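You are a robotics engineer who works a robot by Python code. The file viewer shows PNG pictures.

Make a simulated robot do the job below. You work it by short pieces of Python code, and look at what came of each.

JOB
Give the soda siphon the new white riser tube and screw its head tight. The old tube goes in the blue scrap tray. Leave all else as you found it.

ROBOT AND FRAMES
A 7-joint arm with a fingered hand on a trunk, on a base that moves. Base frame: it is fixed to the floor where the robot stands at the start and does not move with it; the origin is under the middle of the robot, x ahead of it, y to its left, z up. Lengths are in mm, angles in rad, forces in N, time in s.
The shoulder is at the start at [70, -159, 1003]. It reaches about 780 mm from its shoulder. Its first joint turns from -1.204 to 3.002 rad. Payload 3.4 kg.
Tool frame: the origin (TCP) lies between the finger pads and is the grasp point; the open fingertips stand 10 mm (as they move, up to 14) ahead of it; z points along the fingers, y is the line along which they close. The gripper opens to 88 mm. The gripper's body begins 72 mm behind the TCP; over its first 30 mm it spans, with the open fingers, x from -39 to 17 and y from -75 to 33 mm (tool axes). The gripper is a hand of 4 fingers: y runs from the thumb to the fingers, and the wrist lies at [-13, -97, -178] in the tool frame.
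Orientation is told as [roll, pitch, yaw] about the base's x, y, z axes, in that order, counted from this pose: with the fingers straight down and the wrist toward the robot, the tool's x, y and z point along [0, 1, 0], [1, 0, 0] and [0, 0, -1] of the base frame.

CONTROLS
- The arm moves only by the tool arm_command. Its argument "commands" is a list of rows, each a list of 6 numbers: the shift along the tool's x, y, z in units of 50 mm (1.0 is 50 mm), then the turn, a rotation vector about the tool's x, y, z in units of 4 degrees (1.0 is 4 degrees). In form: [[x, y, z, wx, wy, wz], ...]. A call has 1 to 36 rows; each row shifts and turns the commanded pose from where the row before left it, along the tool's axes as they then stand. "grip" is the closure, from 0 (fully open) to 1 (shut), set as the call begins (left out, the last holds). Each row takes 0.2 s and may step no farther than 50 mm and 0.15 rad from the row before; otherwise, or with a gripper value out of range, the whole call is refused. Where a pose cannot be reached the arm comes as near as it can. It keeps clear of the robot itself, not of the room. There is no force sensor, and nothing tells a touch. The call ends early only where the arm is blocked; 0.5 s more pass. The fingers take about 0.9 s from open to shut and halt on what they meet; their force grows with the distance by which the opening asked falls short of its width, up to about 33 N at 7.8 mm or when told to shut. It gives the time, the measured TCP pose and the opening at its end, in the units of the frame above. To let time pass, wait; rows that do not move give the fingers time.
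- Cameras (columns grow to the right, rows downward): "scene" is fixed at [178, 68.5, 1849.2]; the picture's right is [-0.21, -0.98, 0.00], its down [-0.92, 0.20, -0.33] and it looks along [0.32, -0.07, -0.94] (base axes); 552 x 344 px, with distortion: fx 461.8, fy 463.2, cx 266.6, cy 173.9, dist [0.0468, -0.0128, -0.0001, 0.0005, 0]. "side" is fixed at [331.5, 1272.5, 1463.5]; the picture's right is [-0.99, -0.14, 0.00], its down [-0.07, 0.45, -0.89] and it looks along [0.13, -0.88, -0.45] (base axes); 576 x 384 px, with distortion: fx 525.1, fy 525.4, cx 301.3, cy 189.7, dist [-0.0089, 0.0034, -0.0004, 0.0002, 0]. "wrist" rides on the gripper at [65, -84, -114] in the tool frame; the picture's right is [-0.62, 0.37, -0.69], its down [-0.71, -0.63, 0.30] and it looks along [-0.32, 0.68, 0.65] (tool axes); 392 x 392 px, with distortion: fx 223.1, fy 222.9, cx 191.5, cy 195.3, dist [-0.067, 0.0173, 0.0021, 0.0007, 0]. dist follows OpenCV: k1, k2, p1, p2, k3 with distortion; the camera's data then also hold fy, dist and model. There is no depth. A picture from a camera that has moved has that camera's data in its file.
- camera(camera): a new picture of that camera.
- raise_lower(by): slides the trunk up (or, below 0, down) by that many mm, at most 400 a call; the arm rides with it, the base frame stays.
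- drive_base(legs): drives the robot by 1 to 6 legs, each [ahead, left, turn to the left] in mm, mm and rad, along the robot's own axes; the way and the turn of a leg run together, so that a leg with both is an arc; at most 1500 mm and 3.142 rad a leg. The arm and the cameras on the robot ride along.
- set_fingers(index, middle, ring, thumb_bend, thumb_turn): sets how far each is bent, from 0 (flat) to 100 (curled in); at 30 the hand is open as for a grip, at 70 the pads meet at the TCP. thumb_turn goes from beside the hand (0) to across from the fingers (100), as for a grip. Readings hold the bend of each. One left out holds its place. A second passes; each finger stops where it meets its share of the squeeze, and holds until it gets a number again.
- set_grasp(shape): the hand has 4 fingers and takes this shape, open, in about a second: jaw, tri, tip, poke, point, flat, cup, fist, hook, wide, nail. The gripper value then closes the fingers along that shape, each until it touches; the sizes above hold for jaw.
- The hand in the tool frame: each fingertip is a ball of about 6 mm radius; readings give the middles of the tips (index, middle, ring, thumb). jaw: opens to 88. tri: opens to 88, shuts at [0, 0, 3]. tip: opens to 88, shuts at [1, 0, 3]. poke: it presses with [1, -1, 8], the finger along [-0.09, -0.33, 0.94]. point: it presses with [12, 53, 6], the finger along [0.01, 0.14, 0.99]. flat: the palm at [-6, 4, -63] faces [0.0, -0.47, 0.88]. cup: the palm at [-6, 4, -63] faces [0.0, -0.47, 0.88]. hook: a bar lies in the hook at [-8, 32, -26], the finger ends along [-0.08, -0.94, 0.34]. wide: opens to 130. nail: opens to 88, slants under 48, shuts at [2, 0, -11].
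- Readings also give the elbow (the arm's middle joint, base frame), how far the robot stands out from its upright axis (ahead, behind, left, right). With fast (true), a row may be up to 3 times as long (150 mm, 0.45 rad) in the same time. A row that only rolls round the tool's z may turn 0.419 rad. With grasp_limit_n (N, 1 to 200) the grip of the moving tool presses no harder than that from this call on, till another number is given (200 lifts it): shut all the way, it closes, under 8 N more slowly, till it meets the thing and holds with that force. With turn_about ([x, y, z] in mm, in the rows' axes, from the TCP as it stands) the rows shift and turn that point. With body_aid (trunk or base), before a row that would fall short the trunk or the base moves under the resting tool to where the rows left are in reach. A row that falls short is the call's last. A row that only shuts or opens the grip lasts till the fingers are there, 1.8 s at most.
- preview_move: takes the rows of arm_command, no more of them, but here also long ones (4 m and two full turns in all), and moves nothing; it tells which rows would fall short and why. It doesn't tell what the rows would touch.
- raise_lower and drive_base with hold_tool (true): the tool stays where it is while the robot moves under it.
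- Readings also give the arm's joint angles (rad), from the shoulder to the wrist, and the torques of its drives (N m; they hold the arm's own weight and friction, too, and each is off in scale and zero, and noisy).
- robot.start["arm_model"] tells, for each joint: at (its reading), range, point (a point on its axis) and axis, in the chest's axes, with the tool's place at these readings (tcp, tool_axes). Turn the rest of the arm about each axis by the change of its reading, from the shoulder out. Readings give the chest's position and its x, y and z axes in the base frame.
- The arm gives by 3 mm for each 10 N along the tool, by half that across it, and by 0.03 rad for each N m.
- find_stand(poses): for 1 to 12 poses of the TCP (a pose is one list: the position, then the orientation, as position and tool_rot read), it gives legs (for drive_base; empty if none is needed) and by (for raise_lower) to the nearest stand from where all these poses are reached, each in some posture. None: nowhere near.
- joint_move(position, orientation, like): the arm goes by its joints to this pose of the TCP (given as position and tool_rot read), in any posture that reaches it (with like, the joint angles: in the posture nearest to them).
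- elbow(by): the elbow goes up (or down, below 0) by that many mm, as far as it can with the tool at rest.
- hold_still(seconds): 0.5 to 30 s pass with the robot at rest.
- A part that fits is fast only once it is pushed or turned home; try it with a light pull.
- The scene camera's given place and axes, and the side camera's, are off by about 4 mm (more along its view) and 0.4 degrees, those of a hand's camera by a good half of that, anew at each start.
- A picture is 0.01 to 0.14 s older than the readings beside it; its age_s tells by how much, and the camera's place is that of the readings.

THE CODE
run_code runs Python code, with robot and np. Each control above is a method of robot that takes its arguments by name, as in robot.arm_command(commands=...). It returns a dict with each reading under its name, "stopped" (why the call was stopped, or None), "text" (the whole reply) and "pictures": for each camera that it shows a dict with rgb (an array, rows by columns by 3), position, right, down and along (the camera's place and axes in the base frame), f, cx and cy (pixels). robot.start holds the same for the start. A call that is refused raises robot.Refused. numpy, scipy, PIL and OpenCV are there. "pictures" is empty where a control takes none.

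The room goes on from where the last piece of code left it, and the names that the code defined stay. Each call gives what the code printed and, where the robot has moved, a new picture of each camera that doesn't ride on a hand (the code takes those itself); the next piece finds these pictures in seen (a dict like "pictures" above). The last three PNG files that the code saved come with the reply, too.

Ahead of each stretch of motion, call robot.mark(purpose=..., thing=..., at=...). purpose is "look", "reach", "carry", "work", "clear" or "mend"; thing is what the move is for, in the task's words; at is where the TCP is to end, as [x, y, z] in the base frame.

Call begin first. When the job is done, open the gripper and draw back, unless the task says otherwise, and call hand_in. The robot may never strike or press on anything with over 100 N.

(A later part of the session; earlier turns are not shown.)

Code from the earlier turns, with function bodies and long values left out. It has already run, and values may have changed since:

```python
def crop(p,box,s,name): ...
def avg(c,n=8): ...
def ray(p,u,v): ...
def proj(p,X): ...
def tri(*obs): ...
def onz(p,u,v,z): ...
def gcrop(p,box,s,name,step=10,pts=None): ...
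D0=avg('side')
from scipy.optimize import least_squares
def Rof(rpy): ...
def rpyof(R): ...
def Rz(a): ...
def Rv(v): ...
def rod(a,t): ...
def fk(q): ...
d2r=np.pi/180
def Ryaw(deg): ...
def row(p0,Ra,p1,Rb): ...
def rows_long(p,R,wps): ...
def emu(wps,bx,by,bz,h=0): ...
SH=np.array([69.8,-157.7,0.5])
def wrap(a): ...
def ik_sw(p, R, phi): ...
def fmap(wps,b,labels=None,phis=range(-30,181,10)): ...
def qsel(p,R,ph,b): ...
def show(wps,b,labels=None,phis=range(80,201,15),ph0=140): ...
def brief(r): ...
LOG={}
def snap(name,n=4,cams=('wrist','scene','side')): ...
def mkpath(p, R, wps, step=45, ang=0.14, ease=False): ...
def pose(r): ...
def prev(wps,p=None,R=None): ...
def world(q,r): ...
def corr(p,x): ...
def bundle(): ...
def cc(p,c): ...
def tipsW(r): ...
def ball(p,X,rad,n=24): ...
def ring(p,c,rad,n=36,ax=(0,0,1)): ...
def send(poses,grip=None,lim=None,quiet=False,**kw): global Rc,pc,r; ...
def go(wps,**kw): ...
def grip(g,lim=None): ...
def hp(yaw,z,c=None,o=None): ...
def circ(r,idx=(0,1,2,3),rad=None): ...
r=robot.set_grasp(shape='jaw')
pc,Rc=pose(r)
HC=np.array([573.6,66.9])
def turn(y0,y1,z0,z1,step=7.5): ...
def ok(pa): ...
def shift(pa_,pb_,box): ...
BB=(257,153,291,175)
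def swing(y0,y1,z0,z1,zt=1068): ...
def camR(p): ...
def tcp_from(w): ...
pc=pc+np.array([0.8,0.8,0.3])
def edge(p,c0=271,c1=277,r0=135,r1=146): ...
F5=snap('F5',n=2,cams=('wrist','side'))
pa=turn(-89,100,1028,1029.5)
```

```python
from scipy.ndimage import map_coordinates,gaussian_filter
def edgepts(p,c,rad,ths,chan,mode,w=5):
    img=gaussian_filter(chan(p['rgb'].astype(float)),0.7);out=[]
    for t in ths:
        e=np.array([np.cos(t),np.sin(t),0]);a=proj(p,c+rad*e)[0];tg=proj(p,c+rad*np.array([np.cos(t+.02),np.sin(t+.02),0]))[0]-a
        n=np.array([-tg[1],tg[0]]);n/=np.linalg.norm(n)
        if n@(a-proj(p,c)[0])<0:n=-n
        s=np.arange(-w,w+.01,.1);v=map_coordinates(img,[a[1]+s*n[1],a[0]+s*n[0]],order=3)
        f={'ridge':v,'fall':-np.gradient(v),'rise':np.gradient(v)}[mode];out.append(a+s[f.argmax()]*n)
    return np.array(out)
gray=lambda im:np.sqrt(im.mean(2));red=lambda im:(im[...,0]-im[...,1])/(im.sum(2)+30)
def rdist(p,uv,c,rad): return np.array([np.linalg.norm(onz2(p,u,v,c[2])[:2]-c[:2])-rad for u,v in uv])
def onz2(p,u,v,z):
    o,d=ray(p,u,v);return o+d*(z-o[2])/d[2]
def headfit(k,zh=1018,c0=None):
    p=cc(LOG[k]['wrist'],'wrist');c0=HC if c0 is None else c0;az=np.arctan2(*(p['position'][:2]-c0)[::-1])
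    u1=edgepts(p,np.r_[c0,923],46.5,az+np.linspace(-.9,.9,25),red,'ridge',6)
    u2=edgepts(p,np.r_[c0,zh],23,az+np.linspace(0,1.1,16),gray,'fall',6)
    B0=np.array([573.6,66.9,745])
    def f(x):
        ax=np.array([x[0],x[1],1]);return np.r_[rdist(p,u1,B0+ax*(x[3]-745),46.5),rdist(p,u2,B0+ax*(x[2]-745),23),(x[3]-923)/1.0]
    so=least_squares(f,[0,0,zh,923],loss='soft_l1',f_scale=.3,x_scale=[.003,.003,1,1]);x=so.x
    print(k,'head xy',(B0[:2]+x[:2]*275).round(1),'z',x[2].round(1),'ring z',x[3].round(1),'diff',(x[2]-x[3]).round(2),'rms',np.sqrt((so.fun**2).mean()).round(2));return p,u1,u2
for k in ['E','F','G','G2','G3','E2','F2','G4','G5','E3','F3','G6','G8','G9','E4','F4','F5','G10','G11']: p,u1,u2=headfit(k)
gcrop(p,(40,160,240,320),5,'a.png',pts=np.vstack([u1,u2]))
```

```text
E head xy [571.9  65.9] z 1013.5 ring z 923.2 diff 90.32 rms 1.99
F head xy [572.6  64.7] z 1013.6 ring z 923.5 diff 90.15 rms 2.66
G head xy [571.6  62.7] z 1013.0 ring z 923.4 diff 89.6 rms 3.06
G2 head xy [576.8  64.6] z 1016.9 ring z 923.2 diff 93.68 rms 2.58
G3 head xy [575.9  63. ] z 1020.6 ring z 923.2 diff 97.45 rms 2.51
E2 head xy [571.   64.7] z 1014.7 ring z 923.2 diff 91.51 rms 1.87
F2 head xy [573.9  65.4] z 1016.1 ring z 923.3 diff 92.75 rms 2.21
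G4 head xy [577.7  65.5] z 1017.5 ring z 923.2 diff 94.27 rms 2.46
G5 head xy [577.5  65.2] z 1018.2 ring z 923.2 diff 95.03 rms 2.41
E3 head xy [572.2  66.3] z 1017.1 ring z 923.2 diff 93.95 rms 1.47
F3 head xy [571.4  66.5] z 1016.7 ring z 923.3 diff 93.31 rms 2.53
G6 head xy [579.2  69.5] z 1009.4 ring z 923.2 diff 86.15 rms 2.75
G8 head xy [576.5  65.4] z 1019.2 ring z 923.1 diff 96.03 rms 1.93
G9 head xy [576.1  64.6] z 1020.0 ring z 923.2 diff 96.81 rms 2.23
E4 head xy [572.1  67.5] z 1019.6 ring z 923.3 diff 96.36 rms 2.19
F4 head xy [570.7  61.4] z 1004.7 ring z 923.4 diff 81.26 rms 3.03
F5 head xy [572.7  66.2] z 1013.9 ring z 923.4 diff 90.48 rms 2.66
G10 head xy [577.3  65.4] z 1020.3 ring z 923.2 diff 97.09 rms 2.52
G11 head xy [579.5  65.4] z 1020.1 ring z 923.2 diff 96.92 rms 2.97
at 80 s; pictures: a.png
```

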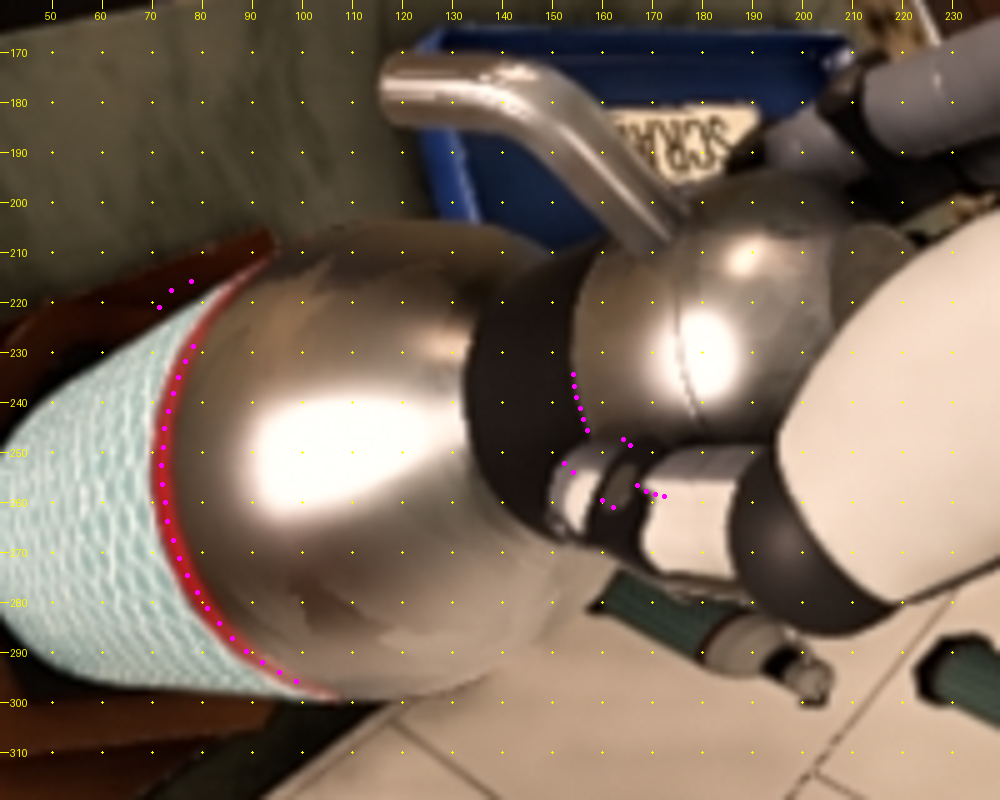

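```python
def headfit(k,zh=1018,c0=None):
    p=cc(LOG[k]['wrist'],'wrist');c0=HC if c0 is None else c0;az=np.arctan2(*(p['position'][:2]-c0)[::-1])
    u1=edgepts(p,np.r_[c0,923],46.5,az+np.linspace(-.55,.7,25),red,'ridge',6)
    u2=edgepts(p,np.r_[c0,zh],23,az+np.linspace(-0.9,0.15,16),gray,'fall',8)
    B0=np.array([573.6,66.9,745])
    def f(x):
        ax=np.array([x[0],x[1],1]);return np.r_[rdist(p,u1,B0+ax*(x[3]-745),46.5),rdist(p,u2,B0+ax*(x[2]-745),23),(x[3]-923)/1.0]
    so=least_squares(f,[0,0,zh,923],loss='soft_l1',f_scale=.3,x_scale=[.003,.003,1,1]);x=so.x
    print(k,'head xy',(B0[:2]+x[:2]*275).round(1),'z',x[2].round(1),'ring z',x[3].round(1),'diff',(x[2]-x[3]).round(2),'rms',np.sqrt((so.fun**2).mean()).round(2));return p,u1,u2
for k in ['E','F','G','G2','G3','E2','F2','G4','G5','E3','F3','G6','G8','G9','E4','F4','F5','G10','G11']: p,u1,u2=headfit(k)
gcrop(p,(40,160,240,320),5,'a.png',pts=np.vstack([u1,u2]))
```

```text
E head xy [572.1  65.3] z 1013.0 ring z 923.1 diff 89.95 rms 0.21
F head xy [573.   63.6] z 1013.5 ring z 923.1 diff 90.41 rms 0.13
G head xy [572.8  62.1] z 1012.5 ring z 923.1 diff 89.46 rms 0.23
G2 head xy [576.2  65.6] z 1015.7 ring z 923.1 diff 92.57 rms 0.39
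G3 head xy [575.5  63.6] z 1015.5 ring z 923.1 diff 92.37 rms 0.42
E2 head xy [571.2  64.1] z 1014.4 ring z 923.1 diff 91.3 rms 0.18
F2 head xy [574.1  64.7] z 1015.7 ring z 923.1 diff 92.66 rms 0.15
G4 head xy [576.9  66.9] z 1017.0 ring z 923.1 diff 93.9 rms 0.34
G5 head xy [577.2  65.9] z 1017.4 ring z 923.1 diff 94.32 rms 0.34
E3 head xy [572.5  65.6] z 1016.7 ring z 923.1 diff 93.63 rms 0.22
F3 head xy [571.8  65.5] z 1015.9 ring z 923.1 diff 92.81 rms 0.24
G6 head xy [579.1  70. ] z 1018.4 ring z 923.1 diff 95.38 rms 0.2
G8 head xy [575.8  66.4] z 1018.3 ring z 923.1 diff 95.22 rms 0.35
G9 head xy [575.8  65.3] z 1018.8 ring z 923.1 diff 95.67 rms 0.35
E4 head xy [572.3  66.8] z 1019.0 ring z 923.1 diff 95.88 rms 0.25
F4 head xy [571.   60.5] z 1017.8 ring z 923.1 diff 94.76 rms 1.15
F5 head xy [573.2  65.4] z 1018.5 ring z 923.1 diff 95.44 rms 1.23
G10 head xy [576.8  65.9] z 1019.4 ring z 923.1 diff 96.29 rms 0.32
G11 head xy [579.1  65.8] z 1019.1 ring z 923.1 diff 96.0 rms 0.4
at 80 s; pictures: a.png
```

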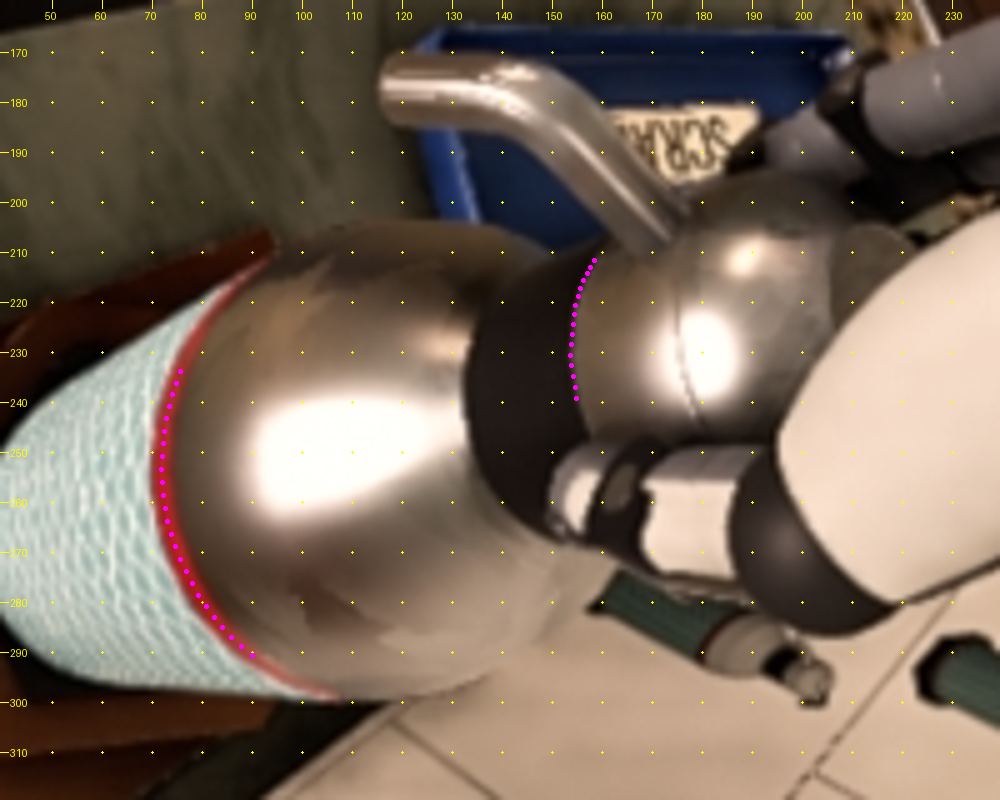

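```python
off=np.array([-6.5,4.2,0])
robot.mark(purpose='work',thing='siphon head',at=list(hp(136,1032)[0]))
pa=turn(100,136,1031.5,1032.3)
if ok(pa):
    send(pa);circ(r,rad=26.8);print([l for l in r['text'].split('\n') if 'allow' in l])
    G12=snap('G12');G12['r']=r
    print('bottle',shift(D0,G12['side'],BB),edge(G12['side']));headfit('G12')
    crop(G12['wrist'],(0,120,330,340),3,'a.png');crop(G12['side'],(235,70,320,240),6,'b.png')
```

```text
t 81.8 pos [574.2, 56.7, 1031.2] rot [0.3, 0.0, 136.3] gap 41.0 dev [ 2.1 -2.6 -1.1] [-0.2  0.2  0.3]
   q [2.182, -0.126, -0.288, 1.26, -2.63, 1.613, 0.206] tq [16.13, -0.46, -1.5, -4.2, 0.04, 1.2, 0.02] chestz 1212.6
tips [[5.4, 29.3, 5.9], [-10.3, 30.2, 4.0], [-24.4, 26.7, 0.0], [0.1, -21.4, 2.1]] 
 circle [-7.3  4.8 25. ] res [ 0.8 -1.2  1.   0.4] world [ 575.8   65.3 1031.2]
["joints allow a turn about the tool's z of: [2.269, -0.698]"]
bottle (0.17, -0.67, 0.947) 139.27
G12 head xy [575.9  63.6] z 1021.1 ring z 923.1 diff 98.03 rms 0.36
at 82 s; pictures: scene, side, a.png, b.png
```

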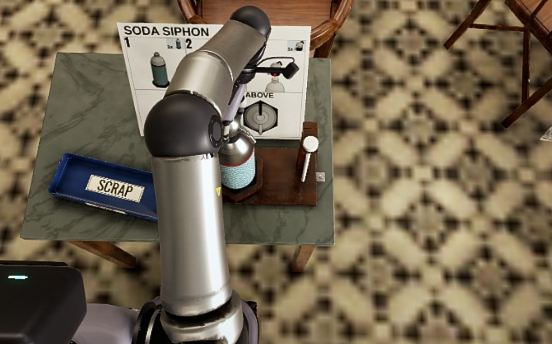

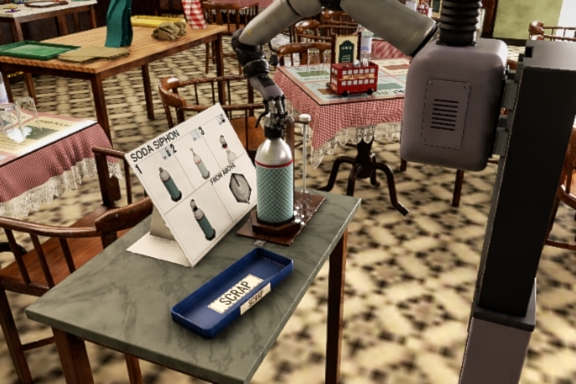

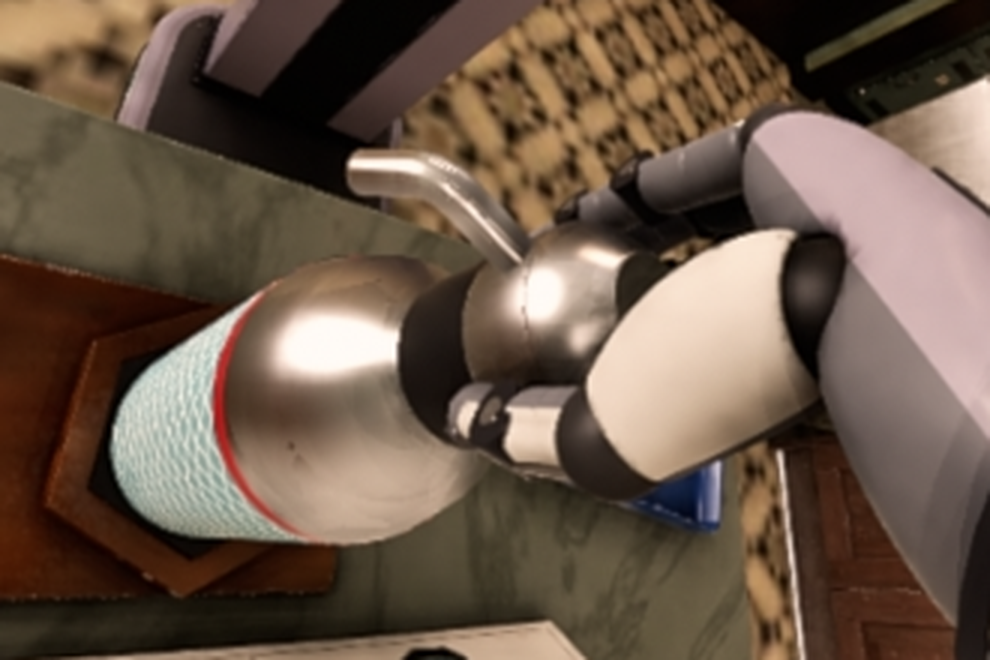

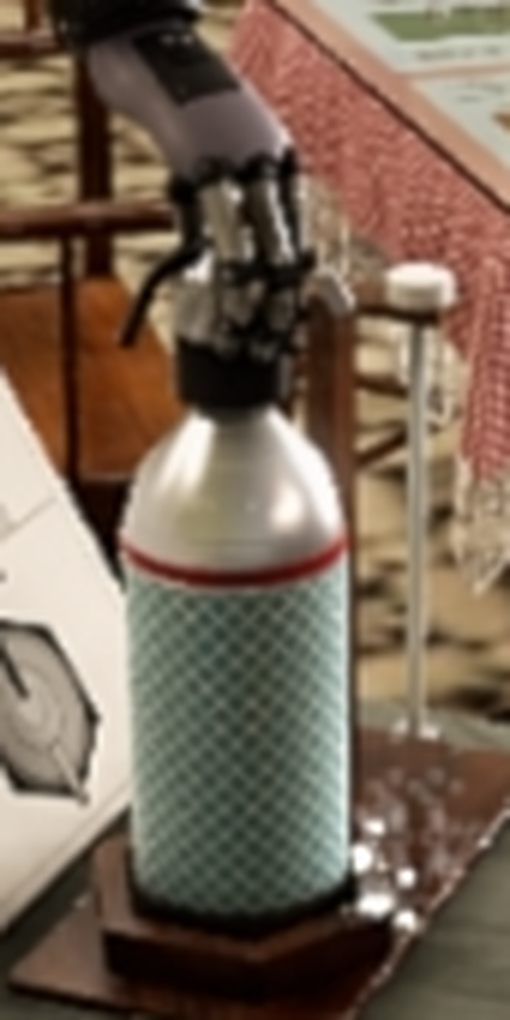

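```python
pa=[hp(136,1030)]*3
off=np.array([-4.7,0.2,0])
pa+=swing(136,-44,1030,1031,zt=1076)
robot.mark(purpose='reach',thing='siphon head',at=list(hp(-44,1031)[0]))
if ok(pa):
    send(pa,grip=0.2);print(r['bend'],r['fingertips'])
    E5=snap('E5',n=1,cams=('wrist','side'));E5['r']=r
    p,R=tcp_from(E5['wrist']);print((p-pc).round(1),(rpyof(R)/d2r).round(2));headfit('E5',1021)
    grip(1);circ(r,rad=26.8);print(r['bend'])
    F6=snap('F6',n=2,cams=('wrist','side'));F6['r']=r;headfit('F6',1021)
    crop(F6['wrist'],(0,120,330,340),3,'a.png')
    print(ok(turn(-44,136,1031,1033)),shift(D0,E5['side'],BB),shift(D0,F6['side'],BB))
```

```text
would fall short: row 24, 25 (row 24: the arm would meet the robot's body; short by 4.0 mm and 0.035 rad; another posture of the arm reaches the last pose; with body_aid the robot looks for a place from which the rows are in reach)
at 82 s; pictures: scene, side
```

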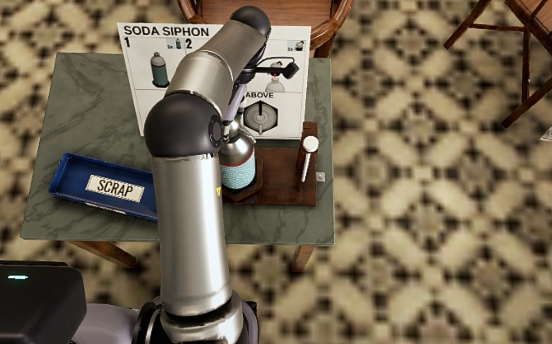

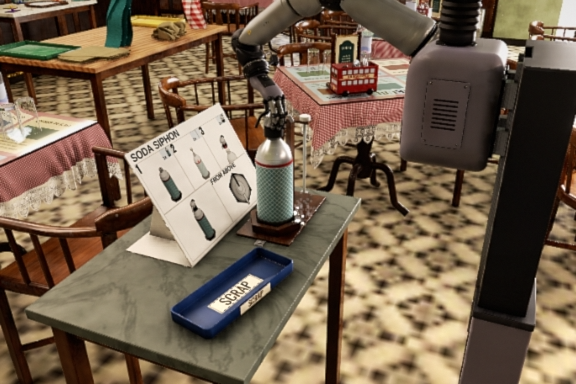

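```python
def ikw(p,R,ph,branch=-1,rr=None):
    rr=r if rr is None else rr
    C=np.array(rr['chest axes']).T;c=np.array(rr['chest position'])
    o=[x for x in ik_sw(C.T@(p-c),C.T@R,ph*d2r) if x[0][5]*branch>0]
    return max(o,key=lambda x:x[1]) if o else None
def phiof(rr):
    q=np.array(rr['joint angles']);p,R,ps,ax=fk(q);u=ps[5]-SH;u/=np.linalg.norm(u);dn=np.array([0,0,-1.]);dn-=u*(dn@u);dn/=np.linalg.norm(dn);rt=np.cross(dn,u);e=ps[3]-SH
    return np.arctan2(e@rt,e@dn)/d2r%360
HP=np.array([[5,55,9],[-23,55,9],[0,-55,9],[65,-84,-100],[0,0,-63],[-39,20,-60]])
def jpath(qa,qb,n=10):
    for s in np.linspace(0,1,n+1):
        p,R,ps=world(qa+(qb-qa)*s,r);pts=HP@R.T+p
        print(round(s,1),p.round(),(rpyof(R)/d2r).round(),pts[:,2].min().round(),ps[3].round())
print([ (k,round(phiof(LOG[k]['r']))) for k in ['E','G','G2','E2','G4','E3','G6','E4','G10','G12']])
qa=ikw(*hp(120,1085),phiof(r),1)[0];qb=ikw(*hp(-44,1085),125)[0];print(qa.round(2),qb.round(2));jpath(qa,qb)
```

```text
[('E', 139), ('G', 137), ('G2', 111), ('E2', 152), ('G4', 174), ('E3', 173), ('G6', 173), ('E4', 175), ('G10', 185), ('G12', 198)]
[ 2.34 -0.12 -0.32  1.37 -2.51  1.63  0.41] [ 2.45  0.73  0.76  2.15 -1.78 -1.24  1.84]
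0.0 [ 570.   65. 1085.] [  0.   0. 120.] 1076.0 [ 400.  123. 1387.]
0.1 [ 600.   75. 1054.] [ -6.   3. 106.] 1042.0 [ 394.  103. 1390.]
0.2 [ 629.   85. 1036.] [-11.   3.  89.] 1023.0 [ 388.   84. 1391.]
0.3 [ 653.   93. 1026.] [-13.   0.  72.] 1016.0 [ 379.   65. 1392.]
0.4 [ 670.   98. 1024.] [-13.  -3.  54.] 1012.0 [ 370.   46. 1392.]
0.5 [ 678.   99. 1026.] [-10.  -6.  36.] 1011.0 [ 360.   28. 1391.]
0.6 [ 676.   98. 1032.] [-6. -7. 19.] 1016.0 [ 348.   11. 1389.]
0.7 [ 664.   94. 1040.] [-2. -6.  1.] 1026.0 [ 336.   -6. 1386.]
0.8 [ 643.   89. 1052.] [  0.  -3. -15.] 1040.0 [ 323.  -22. 1382.]
0.9 [ 614.   81. 1067.] [  1.  -1. -30.] 1057.0 [ 308.  -37. 1377.]
1.0 [ 577.   71. 1086.] [  0.  -0. -44.] 1077.0 [ 293.  -52. 1371.]
at 82 s; pictures: none, as the robot has not moved
```

```python
for y0,ph,br in [(10,195,1),(-20,195,1),(-20,195,-1)]:
    o=ikw(*hp(y0,1085),ph,br);qa=o[0];qb=ikw(*hp(-44,1090),130)[0];print(qa.round(2),qb.round(2));jpath(qa,qb,5)
```

```text
[ 2.8  -0.2  -0.22  2.15 -1.66  0.55  1.37] [ 2.53  0.67  0.68  2.15 -1.73 -1.17  1.85]
0.0 [ 573.   72. 1085.] [-0.  0. 10.] 1076.0 [ 308.  172. 1463.]
0.2 [ 578.   82. 1051.] [1. 3. 1.] 1039.0 [ 313.  126. 1460.]
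0.4 [ 581.   93. 1037.] [ 0.  4. -8.] 1023.0 [ 314.   81. 1450.]
0.6 [ 584.   99. 1040.] [ -0.   4. -19.] 1027.0 [ 311.   38. 1435.]
0.8 [ 584.   92. 1060.] [ -1.   2. -30.] 1048.0 [ 303.   -2. 1414.]
1.0 [ 577.   71. 1090.] [  0.  -0. -44.] 1081.0 [ 290.  -38. 1389.]
[ 2.88 -0.25 -0.06  2.21 -1.73  0.14  1.97] [ 2.53  0.67  0.68  2.15 -1.73 -1.17  1.85]
0.0 [ 575.   72. 1085.] [ -0.  -0. -20.] 1076.0 [ 294.  194. 1467.]
0.2 [ 581.   85. 1063.] [ -0.   0. -22.] 1054.0 [ 302.  144. 1467.]
0.4 [ 586.   96. 1055.] [ -0.   0. -25.] 1046.0 [ 307.   94. 1458.]
0.6 [ 588.  100. 1059.] [  0.  -0. -30.] 1050.0 [ 307.   46. 1441.]
0.8 [ 586.   92. 1072.] [  0.  -0. -36.] 1063.0 [ 301.    2. 1418.]
1.0 [ 577.   71. 1090.] [  0.  -0. -44.] 1081.0 [ 290.  -38. 1389.]
[ 2.88 -0.25 -0.06  2.21  1.42 -0.14 -1.17] [ 2.53  0.67  0.68  2.15 -1.73 -1.17  1.85]
0.0 [ 575.   72. 1085.] [ -0.  -0. -20.] 1076.0 [ 294.  194. 1467.]
0.2 [ 536.  163. 1052.] [16. 18. -9.] 1021.0 [ 302.  144. 1467.]
0.4 [ 478.  200. 1045.] [20. 36. -2.] 999.0 [ 307.   94. 1458.]
0.6 [ 453.  179. 1043.] [  6.  44. -11.] 997.0 [ 307.   46. 1441.]
0.8 [ 490.  128. 1047.] [ -9.  29. -29.] 1012.0 [ 301.    2. 1418.]
1.0 [ 577.   71. 1090.] [  0.  -0. -44.] 1081.0 [ 290.  -38. 1389.]
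at 82 s; pictures: none, as the robot has not moved
```

```python
off=np.array([-6.5,4.2,0]);pa=[hp(136,1030)]*3
off=np.array([-4.7,0.2,0])
n=18
for i in range(1,n+1):
    y=136-151*i/n;a=min((136-y)/33,1)
    pa.append(hp(y,1030+46*np.sin(a*np.pi/2)+42*i/n))
robot.mark(purpose='reach',thing='siphon head',at=list(hp(-44,1031)[0]))
if ok(pa):
    send(pa,grip=0.2);print(phiof(r))
    qb=ikw(*hp(-44,1105),125)[0];jpath(np.array(r['joint angles']),qb,8)
    HI=snap('HI',n=2);HI['r']=r;crop(HI['wrist'],(0,120,330,340),3,'a.png')
```

```text
would fall short: row 21 (row 21: the arm would meet the robot's body; short by 3.0 mm and 0.14 rad; another posture of the arm reaches the last pose; with body_aid the robot looks for a place from which the rows are in reach)
at 82 s; pictures: scene, side
```

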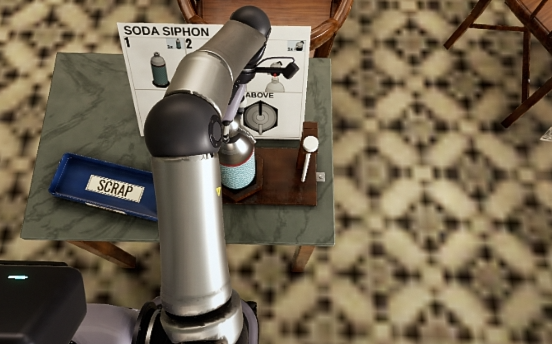

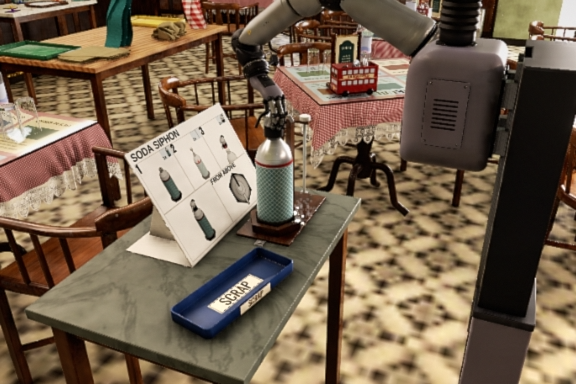

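```python
pa=pa[:3];n=15
for i in range(1,n+1):
    y=136-121*i/n;a=min((136-y)/33,1)
    pa.append(hp(y,1030+46*np.sin(a*np.pi/2)+54*i/n))
if ok(pa):
    send(pa,grip=0.2);print(phiof(r))
    qb=ikw(*hp(-44,1115),125)[0];jpath(np.array(r['joint angles']),qb,8)
    HI=snap('HI',n=2);HI['r']=r;crop(HI['wrist'],(0,120,330,340),3,'a.png')
```

```text
t 86.0 pos [572.7, 70.9, 1131.4] rot [-0.2, -0.3, 15.1] gap 69.3 dev [ 0.5 -0.5  1.4] [-0.1 -0.3  0.1]
   q [2.878, -0.246, -0.288, 2.079, -1.876, 0.71, 1.534] tq [7.81, 0.15, -1.36, -3.6, 0.3, -0.03, 0.01] chestz 1211.4
198.29741766359186
0.0 [ 574.   72. 1132.] [-0. -0. 15.] 1122.0 [ 289.  189. 1468.]
0.1 [ 590.   78. 1104.] [ 0. -1.  9.] 1094.0 [ 295.  156. 1468.]
0.2 [ 602.   87. 1083.] [ 0. -1.  3.] 1073.0 [ 300.  124. 1464.]
0.4 [ 610.   96. 1071.] [ 1. -2. -3.] 1061.0 [ 303.   92. 1457.]
0.5 [ 613.  102. 1068.] [  1.  -2. -10.] 1057.0 [ 303.   61. 1447.]
0.6 [ 612.  104. 1072.] [  1.  -2. -18.] 1061.0 [ 302.   31. 1434.]
0.8 [ 606.  100. 1082.] [  1.  -2. -26.] 1072.0 [ 298.    3. 1418.]
0.9 [ 595.   89. 1097.] [  1.  -1. -35.] 1087.0 [ 290.  -23. 1400.]
1.0 [ 577.   71. 1116.] [  0.  -0. -44.] 1107.0 [ 280.  -47. 1381.]
at 86 s; pictures: scene, side, a.png
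```

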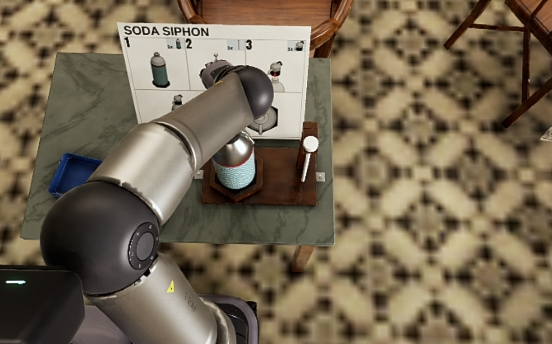

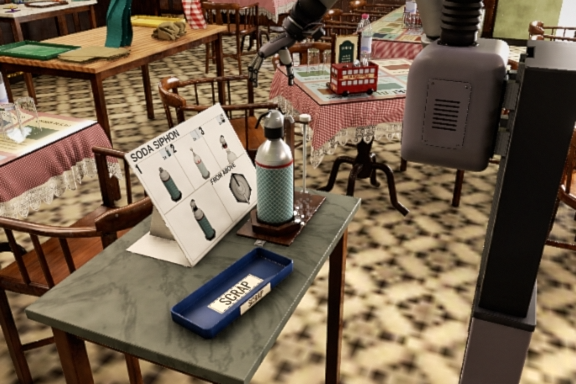

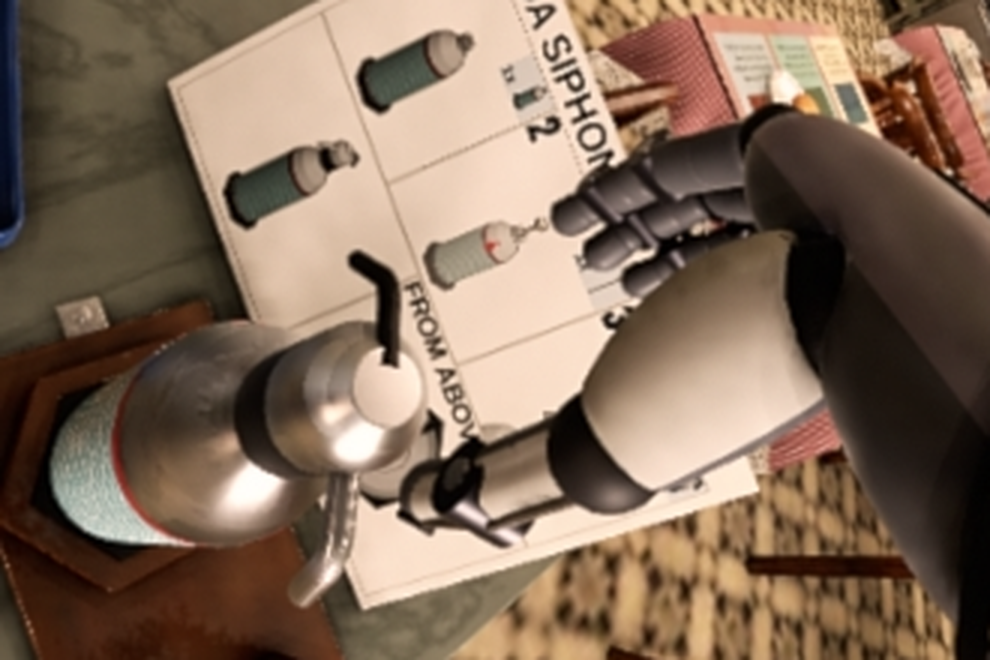

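```python
def jmove(p,R,ph,br=-1):
    global pc,Rc,r
    qb=ikw(p,R,ph,br)[0]
    r=robot.joint_move(position=[float(x) for x in p],orientation=[float(x) for x in rpyof(R)],like=[float(x) for x in qb]);brief(r)
    pc,Rc=np.array(p,float),R
    p1,R1=pose(r);print('dev',(p1-pc).round(1),'phi',round(phiof(r)))
jmove(*hp(-44,1148),125)
pc,Rc=pose(r)
pa=mkpath(pc,Rc,[hp(-44,1070)+(40,),hp(-44,1031)+(20,)])
if ok(pa+turn(-44,120,1031,1033)):
    send(pa)
    E5=snap('E5',n=1,cams=('wrist','side'));E5['r']=r
    p,R=tcp_from(E5['wrist']);print((p-pc).round(1),(rpyof(R)/d2r).round(2));headfit('E5',1021)
    grip(1);circ(r,rad=26.8);print(r['bend'])
    F6=snap('F6',n=2,cams=('wrist','side'));F6['r']=r;headfit('F6',1021)
    crop(F6['wrist'],(0,120,330,340),3,'a.png')
    print(ok(turn(-44,136,1031,1033)),shift(D0,E5['side'],BB),shift(D0,F6['side'],BB))
```

```text
t 89.0 stopped None pos [575.9, 70.4, 1148.7] rot [  0.2   0.  -43.9] gap 69.3 bend [39.0, 38.0, 38.0, 39.0, 98.0]
  q [2.566, 0.738, 0.829, 2.082, -1.614, -1.323, 1.686] elbow [269.5, -48.2, 1387.3] base [148.8, 322.0, -0.241] chest [149.8, 322.8, 1211.3]
dev [-0.8 -0.   0.7] phi 124
t 90.4 pos [575.9, 71.3, 1031.0] rot [0.3, 0.0, -43.9] gap 69.3 dev [-0.8  0.9  0. ] [ 0.2 -0.2  0.1]
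   q [2.339, 0.677, 0.688, 2.164, -1.929, -1.168, 1.986] tq [8.53, -1.99, 4.29, -1.29, -0.46, -0.08, 0.05] chestz 1213.0
[-0.   0.8 -1.1] [ 1.800e-01  4.000e-02 -4.379e+01]
E5 head xy [575.   64.5] z 1019.5 ring z 923.1 diff 96.49 rms 0.13
t 92.6 pos [576.3, 71.3, 1030.5] rot [-0.2, 0.2, -44.2] gap 32.7 dev [-0.4  0.9 -0.5] [ 0.   0.3 -0.2]
   q [2.337, 0.672, 0.689, 2.157, -1.92, -1.171, 1.984] tq [9.6, -1.89, 3.94, -1.11, -0.28, -0.26, -0.03] chestz 1213.0
tips [[5.3, 24.4, 3.5], [-8.8, 27.1, 4.2], [-24.5, 20.8, 0.5], [0.3, -26.0, 1.9]] 
 circle [-6.8  0.3 25. ] res [0.2 0.1 0.3 0.4] world [ 571.8   66.2 1030.5]
[53.0, 51.0, 57.0, 55.0, 100.0]
F6 head xy [573.   65.3] z 1020.5 ring z 923.1 diff 97.41 rms 0.27
True (0.28, -0.09, 0.943) (0.34, -0.1, 0.944)
at 93 s; pictures: scene, side, a.png
```

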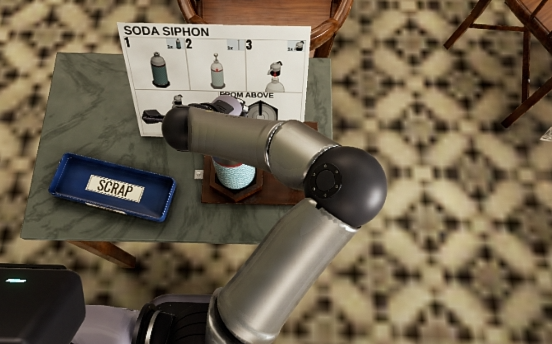

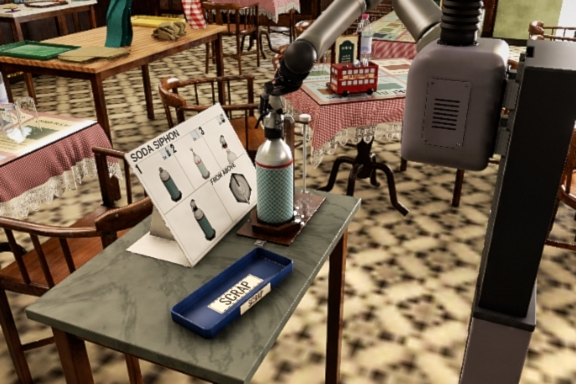

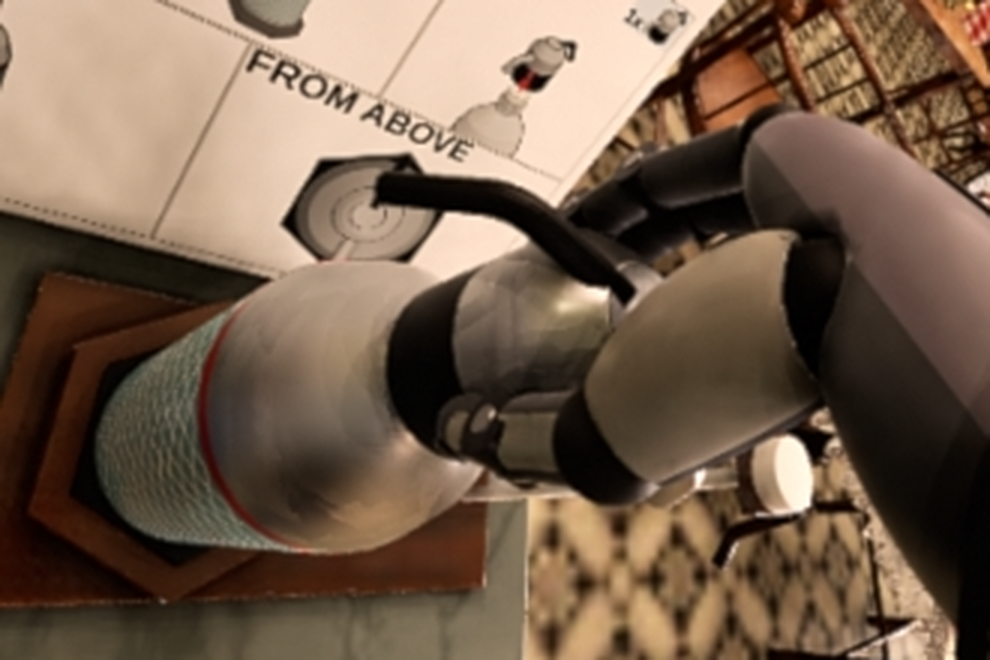

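```python
off=np.array([-5.6,0.3,0])
robot.mark(purpose='work',thing='siphon head',at=list(hp(88,1036)[0]))
pa=turn(-44,88,1031,1032.8)
if ok(pa):
    send(pa);circ(r,rad=26.8)
    G13=snap('G13',n=2,cams=('wrist','side'));G13['r']=r;headfit('G13',1022)
    send([hp(88,1034.5),hp(88,1036.3)])
    G14=snap('G14');G14['r']=r;headfit('G14',1024)
    print('bottle',shift(D0,G13['side'],BB),shift(G13['side'],G14['side'],BB),'ring in wrist',shift(G13['wrist'],G14['wrist'],(55,225,85,285)),edge(G13['side']),edge(G14['side']))
    crop(G14['wrist'],(0,120,330,340),3,'a.png');crop(G14['side'],(235,70,320,240),6,'b.png')
```

```text
t 96.8 pos [569.3, 66.3, 1031.0] rot [0.3, 0.3, 88.0] gap 30.3 dev [ 1.3 -0.5 -1.8] [-0.3  0.3  0. ]
   q [1.991, 0.935, 0.984, 1.606, -0.672, -1.166, -1.424] tq [11.23, -2.71, 6.7, -1.31, 0.67, -0.09, -0.06] chestz 1212.9
tips [[7.1, 23.8, 2.2], [-9.6, 27.1, 4.2], [-23.1, 20.9, -0.1], [0.3, -26.0, 1.9]] 
 circle [-5.8  0.3 25. ] res [-0.   0.2  0.   0.2] world [ 575.2   66.4 1031. ]
G13 head xy [574.6  66.8] z 1021.7 ring z 923.1 diff 98.61 rms 0.3
t 97.6 pos [569.7, 66.2, 1031.5] rot [0.3, 0.3, 87.9] gap 30.0 dev [ 1.7 -0.6 -4.8] [-0.3  0.4 -0.1]
   q [1.995, 0.934, 0.983, 1.607, -0.672, -1.168, -1.421] tq [14.2, -1.9, 8.45, -1.8, 1.27, -0.03, -0.03] chestz 1212.6
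G14 head xy [574.4  65.2] z 1022.4 ring z 923.1 diff 99.31 rms 0.36
bottle (0.34, -0.2, 0.936) (-0.01, -0.03, 0.998) ring in wrist (-0.08, 0.17, 0.999) 139.0 138.8
at 98 s; pictures: scene, side, a.png, b.png
```

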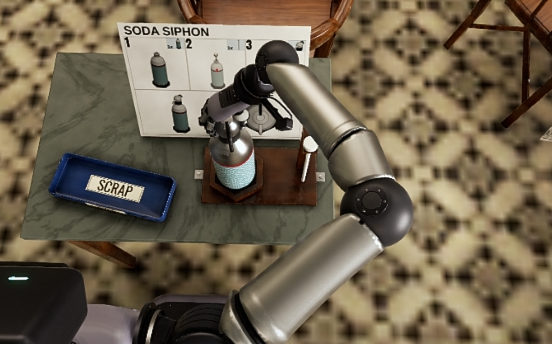

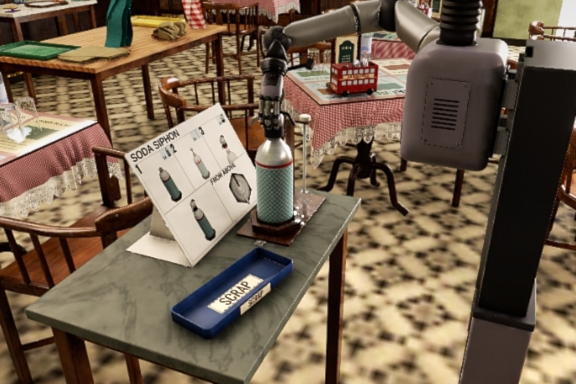

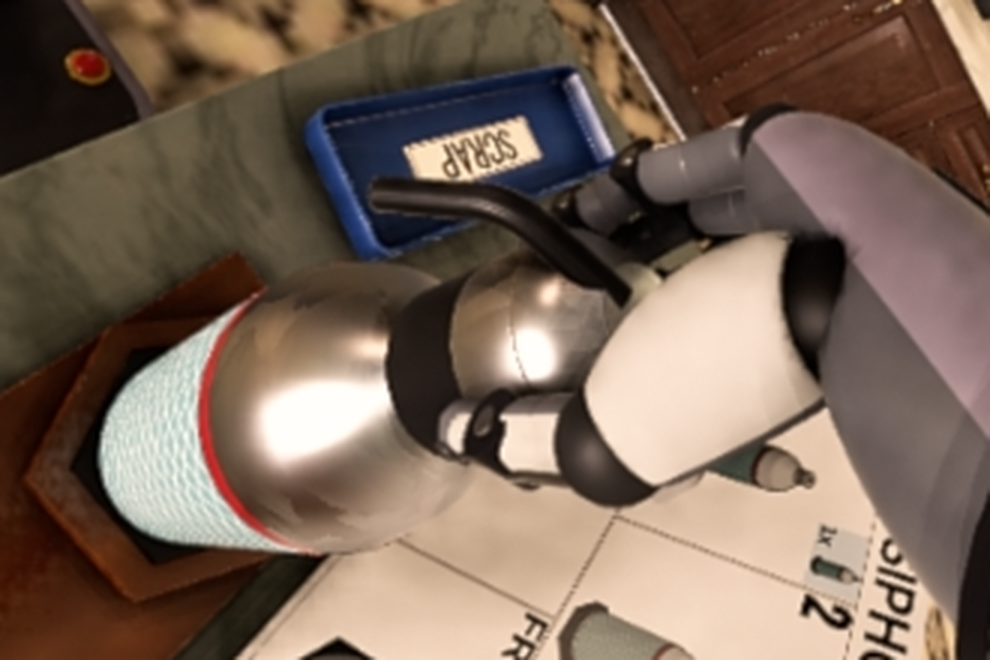

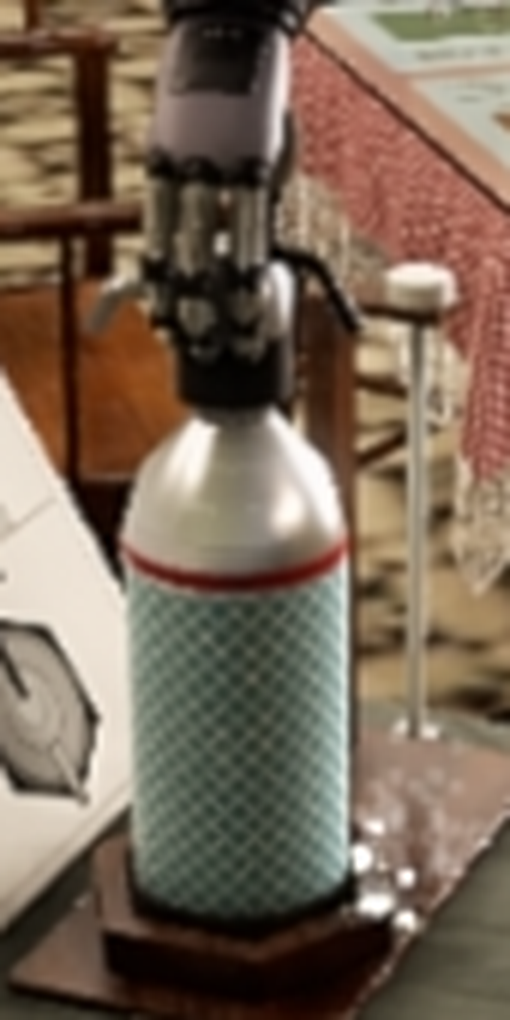

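```python
pa=turn(88,136,1034,1034.5)
if ok(pa):
    send(pa);circ(r,rad=26.8);print(phiof(r))
    G15=snap('G15',n=2,cams=('wrist','side'));G15['r']=r;headfit('G15',1023);print(edge(G15['side']),shift(D0,G15['side'],BB))
    pa=[hp(136,1031.8)]*3+swing(136,-44,1031.8,1032.5,zt=1078)
    print(ok(pa))
```

```text
t 99.5 pos [571.1, 62.5, 1033.6] rot [0.1, 0.1, 135.7] gap 30.0 dev [ 1.2 -0.2 -0.9] [-0.1  0.  -0.3]
   q [1.864, 0.665, 1.077, 1.29, -0.705, -1.677, -2.112] tq [14.9, -1.38, 6.18, -1.39, 0.66, -0.79, -0.02] chestz 1212.9
tips [[7.1, 23.8, 2.2], [-8.5, 27.0, 4.0], [-23.1, 20.9, -0.1], [0.5, -25.9, 2.3]] 
 circle [-5.8  0.3 25. ] res [0.  0.  0.1 0.1] world [ 575.    66.9 1033.6]
112.02629701008537
G15 head xy [575.6  68.6] z 1021.8 ring z 923.1 diff 98.67 rms 0.45
138.75 (0.22, -0.37, 0.945)
True
at 100 s; pictures: scene, side
```

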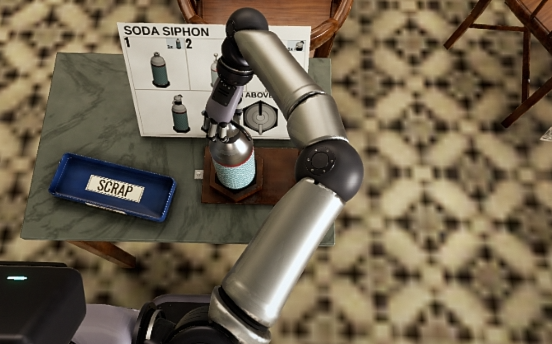

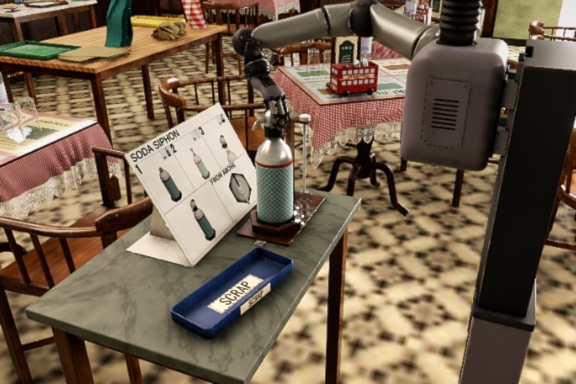

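```python
def regrip(y0,y1,z0,z1,name,zt=1078):
    global off
    pa=[hp(y0,z0)]*3;off=np.array([-4.7,0.2,0]);pa+=swing(y0,y1,z0,z1,zt=zt)
    robot.mark(purpose='reach',thing='siphon head',at=list(hp(y1,z1)[0]))
    if not ok(pa): return False
    send(pa,grip=0.2)
    e=snap(name+'o',n=1,cams=('wrist','side'));e['r']=r
    p,R=tcp_from(e['wrist']);print('settled',(p-pc).round(1),(rpyof(R)/d2r).round(2),'phi',round(phiof(r)));headfit(name+'o',z1-10)
    grip(1);x=circ(r,rad=26.8);print(r['bend'])
    f=snap(name,n=2,cams=('wrist','side'));f['r']=r;headfit(name,z1-10)
    print('bottle',shift(D0,e['side'],BB),shift(D0,f['side'],BB),edge(e['side']))
    crop(f['wrist'],(0,120,330,340),3,'a.png');return x
x=regrip(136,-44,1032,1032.5,'F7')
```

```text
t 105.1 pos [577.9, 70.4, 1032.9] rot [0.1, 0.2, -43.9] gap 70.2 dev [ 1.2 -0.   0.4] [0.2 0.  0.1]
   q [2.424, 0.588, 0.588, 2.155, -1.871, -1.068, 2.009] tq [8.49, -2.63, 3.89, -2.0, -0.33, -0.22, 0.04] chestz 1214.5
settled [ 0.6  0.2 -0.5] [-3.000e-02  1.500e-01 -4.381e+01] phi 135
F7o head xy [574.6  64.6] z 1020.8 ring z 923.1 diff 97.72 rms 0.17
t 107.7 pos [578.0, 70.2, 1033.0] rot [-0.1, 0.2, -43.7] gap 31.8 dev [ 1.3 -0.2  0.5] [0.1 0.2 0.3]
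   q [2.423, 0.59, 0.586, 2.154, -1.871, -1.066, 2.005] tq [8.13, -1.81, 3.42, -2.04, -0.2, -0.17, -0.02] chestz 1214.6
tips [[6.1, 23.7, 3.2], [-10.2, 26.2, 3.1], [-23.6, 19.5, 0.1], [1.2, -27.1, 3.2]] 
 circle [-5.5 -0.5 25. ] res [0.1 0.4 0.2 0.6] world [ 573.8   66.6 1033. ]
[54.0, 52.0, 58.0, 55.0, 100.0]
F7 head xy [574.1  63.6] z 1020.5 ring z 923.1 diff 97.43 rms 0.21
bottle (0.24, -0.12, 0.95) (0.26, -0.13, 0.948) 138.65
at 108 s; pictures: scene, side, a.png
```

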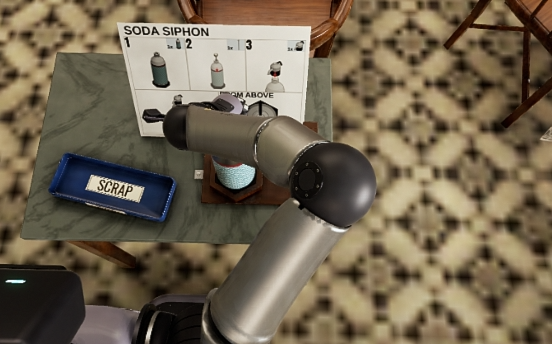

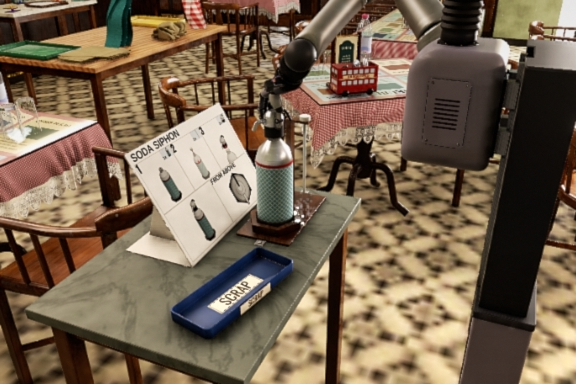

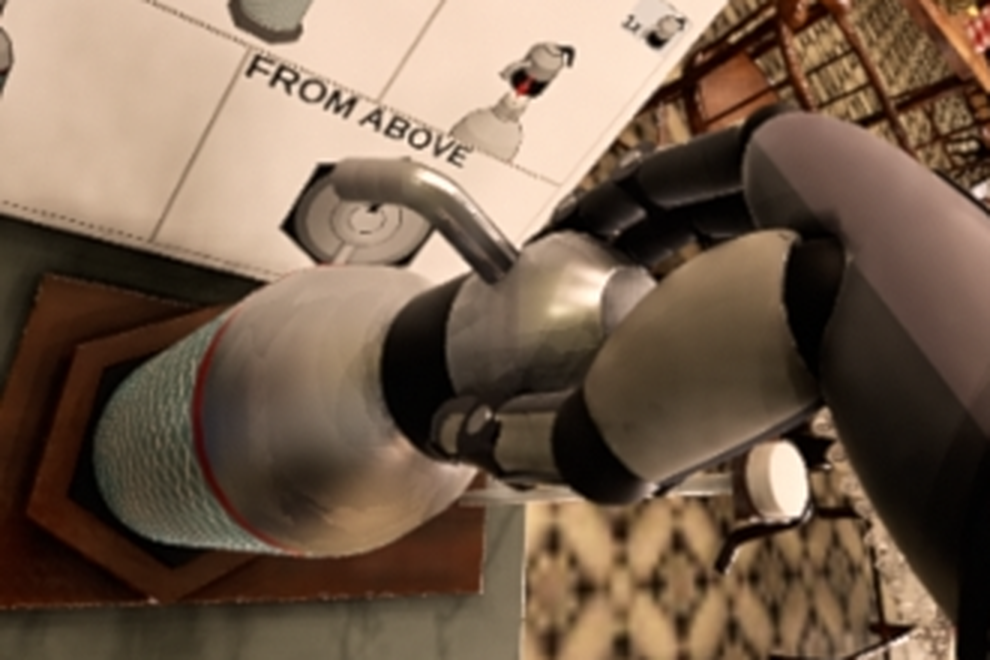

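```python
off=np.array([-5.2,-0.3,0])
robot.mark(purpose='work',thing='siphon head',at=list(hp(88,1037)[0]))
pa=turn(-44,88,1032.7,1034.3)
if ok(pa):
    send(pa);circ(r,rad=26.8)
    G16=snap('G16',n=2,cams=('wrist','side'));G16['r']=r;headfit('G16',1023)
    send([hp(88,1036),hp(88,1038)])
    G17=snap('G17');G17['r']=r;headfit('G17',1025)
    print('bottle',shift(D0,G16['side'],BB),shift(G16['side'],G17['side'],BB),'ring in wrist',shift(G16['wrist'],G17['wrist'],(55,225,85,285)),edge(G16['side'],r0=133),edge(G17['side'],r0=133))
    crop(G17['wrist'],(0,120,330,340),3,'a.png');crop(G17['side'],(235,70,320,240),6,'b.png')
```

```text
t 111.9 pos [568.3, 67.3, 1034.5] rot [0.3, -0.3, 87.9] gap 31.6 dev [-0.1 -0.1  0.2] [ 0.3  0.3 -0.1]
   q [2.016, 0.927, 0.955, 1.604, -0.641, -1.161, -1.436] tq [10.44, -2.77, 6.16, -1.87, 0.25, 0.27, -0.1] chestz 1212.9
tips [[4.4, 22.8, 2.7], [-8.5, 25.8, 3.4], [-24.0, 19.5, 0.2], [-1.1, -27.4, 1.9]] 
 circle [-7.2 -1.2 25. ] res [-0.1  0.3 -0.1  0.1] world [ 575.4   65.8 1034.5]
G16 head xy [576.1  67.9] z 1023.0 ring z 923.1 diff 99.89 rms 0.18
t 113.0 pos [568.9, 67.3, 1037.2] rot [0.3, -0.2, 87.8] gap 32.3 dev [ 0.5 -0.1 -0.8] [ 0.2  0.3 -0.2]
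   q [2.023, 0.927, 0.956, 1.604, -0.641, -1.166, -1.431] tq [11.63, -3.02, 6.18, -1.49, 0.42, 0.19, 0.0] chestz 1212.8
G17 head xy [576.9  65.8] z 1027.0 ring z 923.1 diff 103.96 rms 0.14
bottle (0.14, -0.25, 0.947) (0.0, 0.11, 0.997) ring in wrist (-1.35, 0.15, 0.996) 137.65 136.8
at 113 s; pictures: scene, side, a.png, b.png
```

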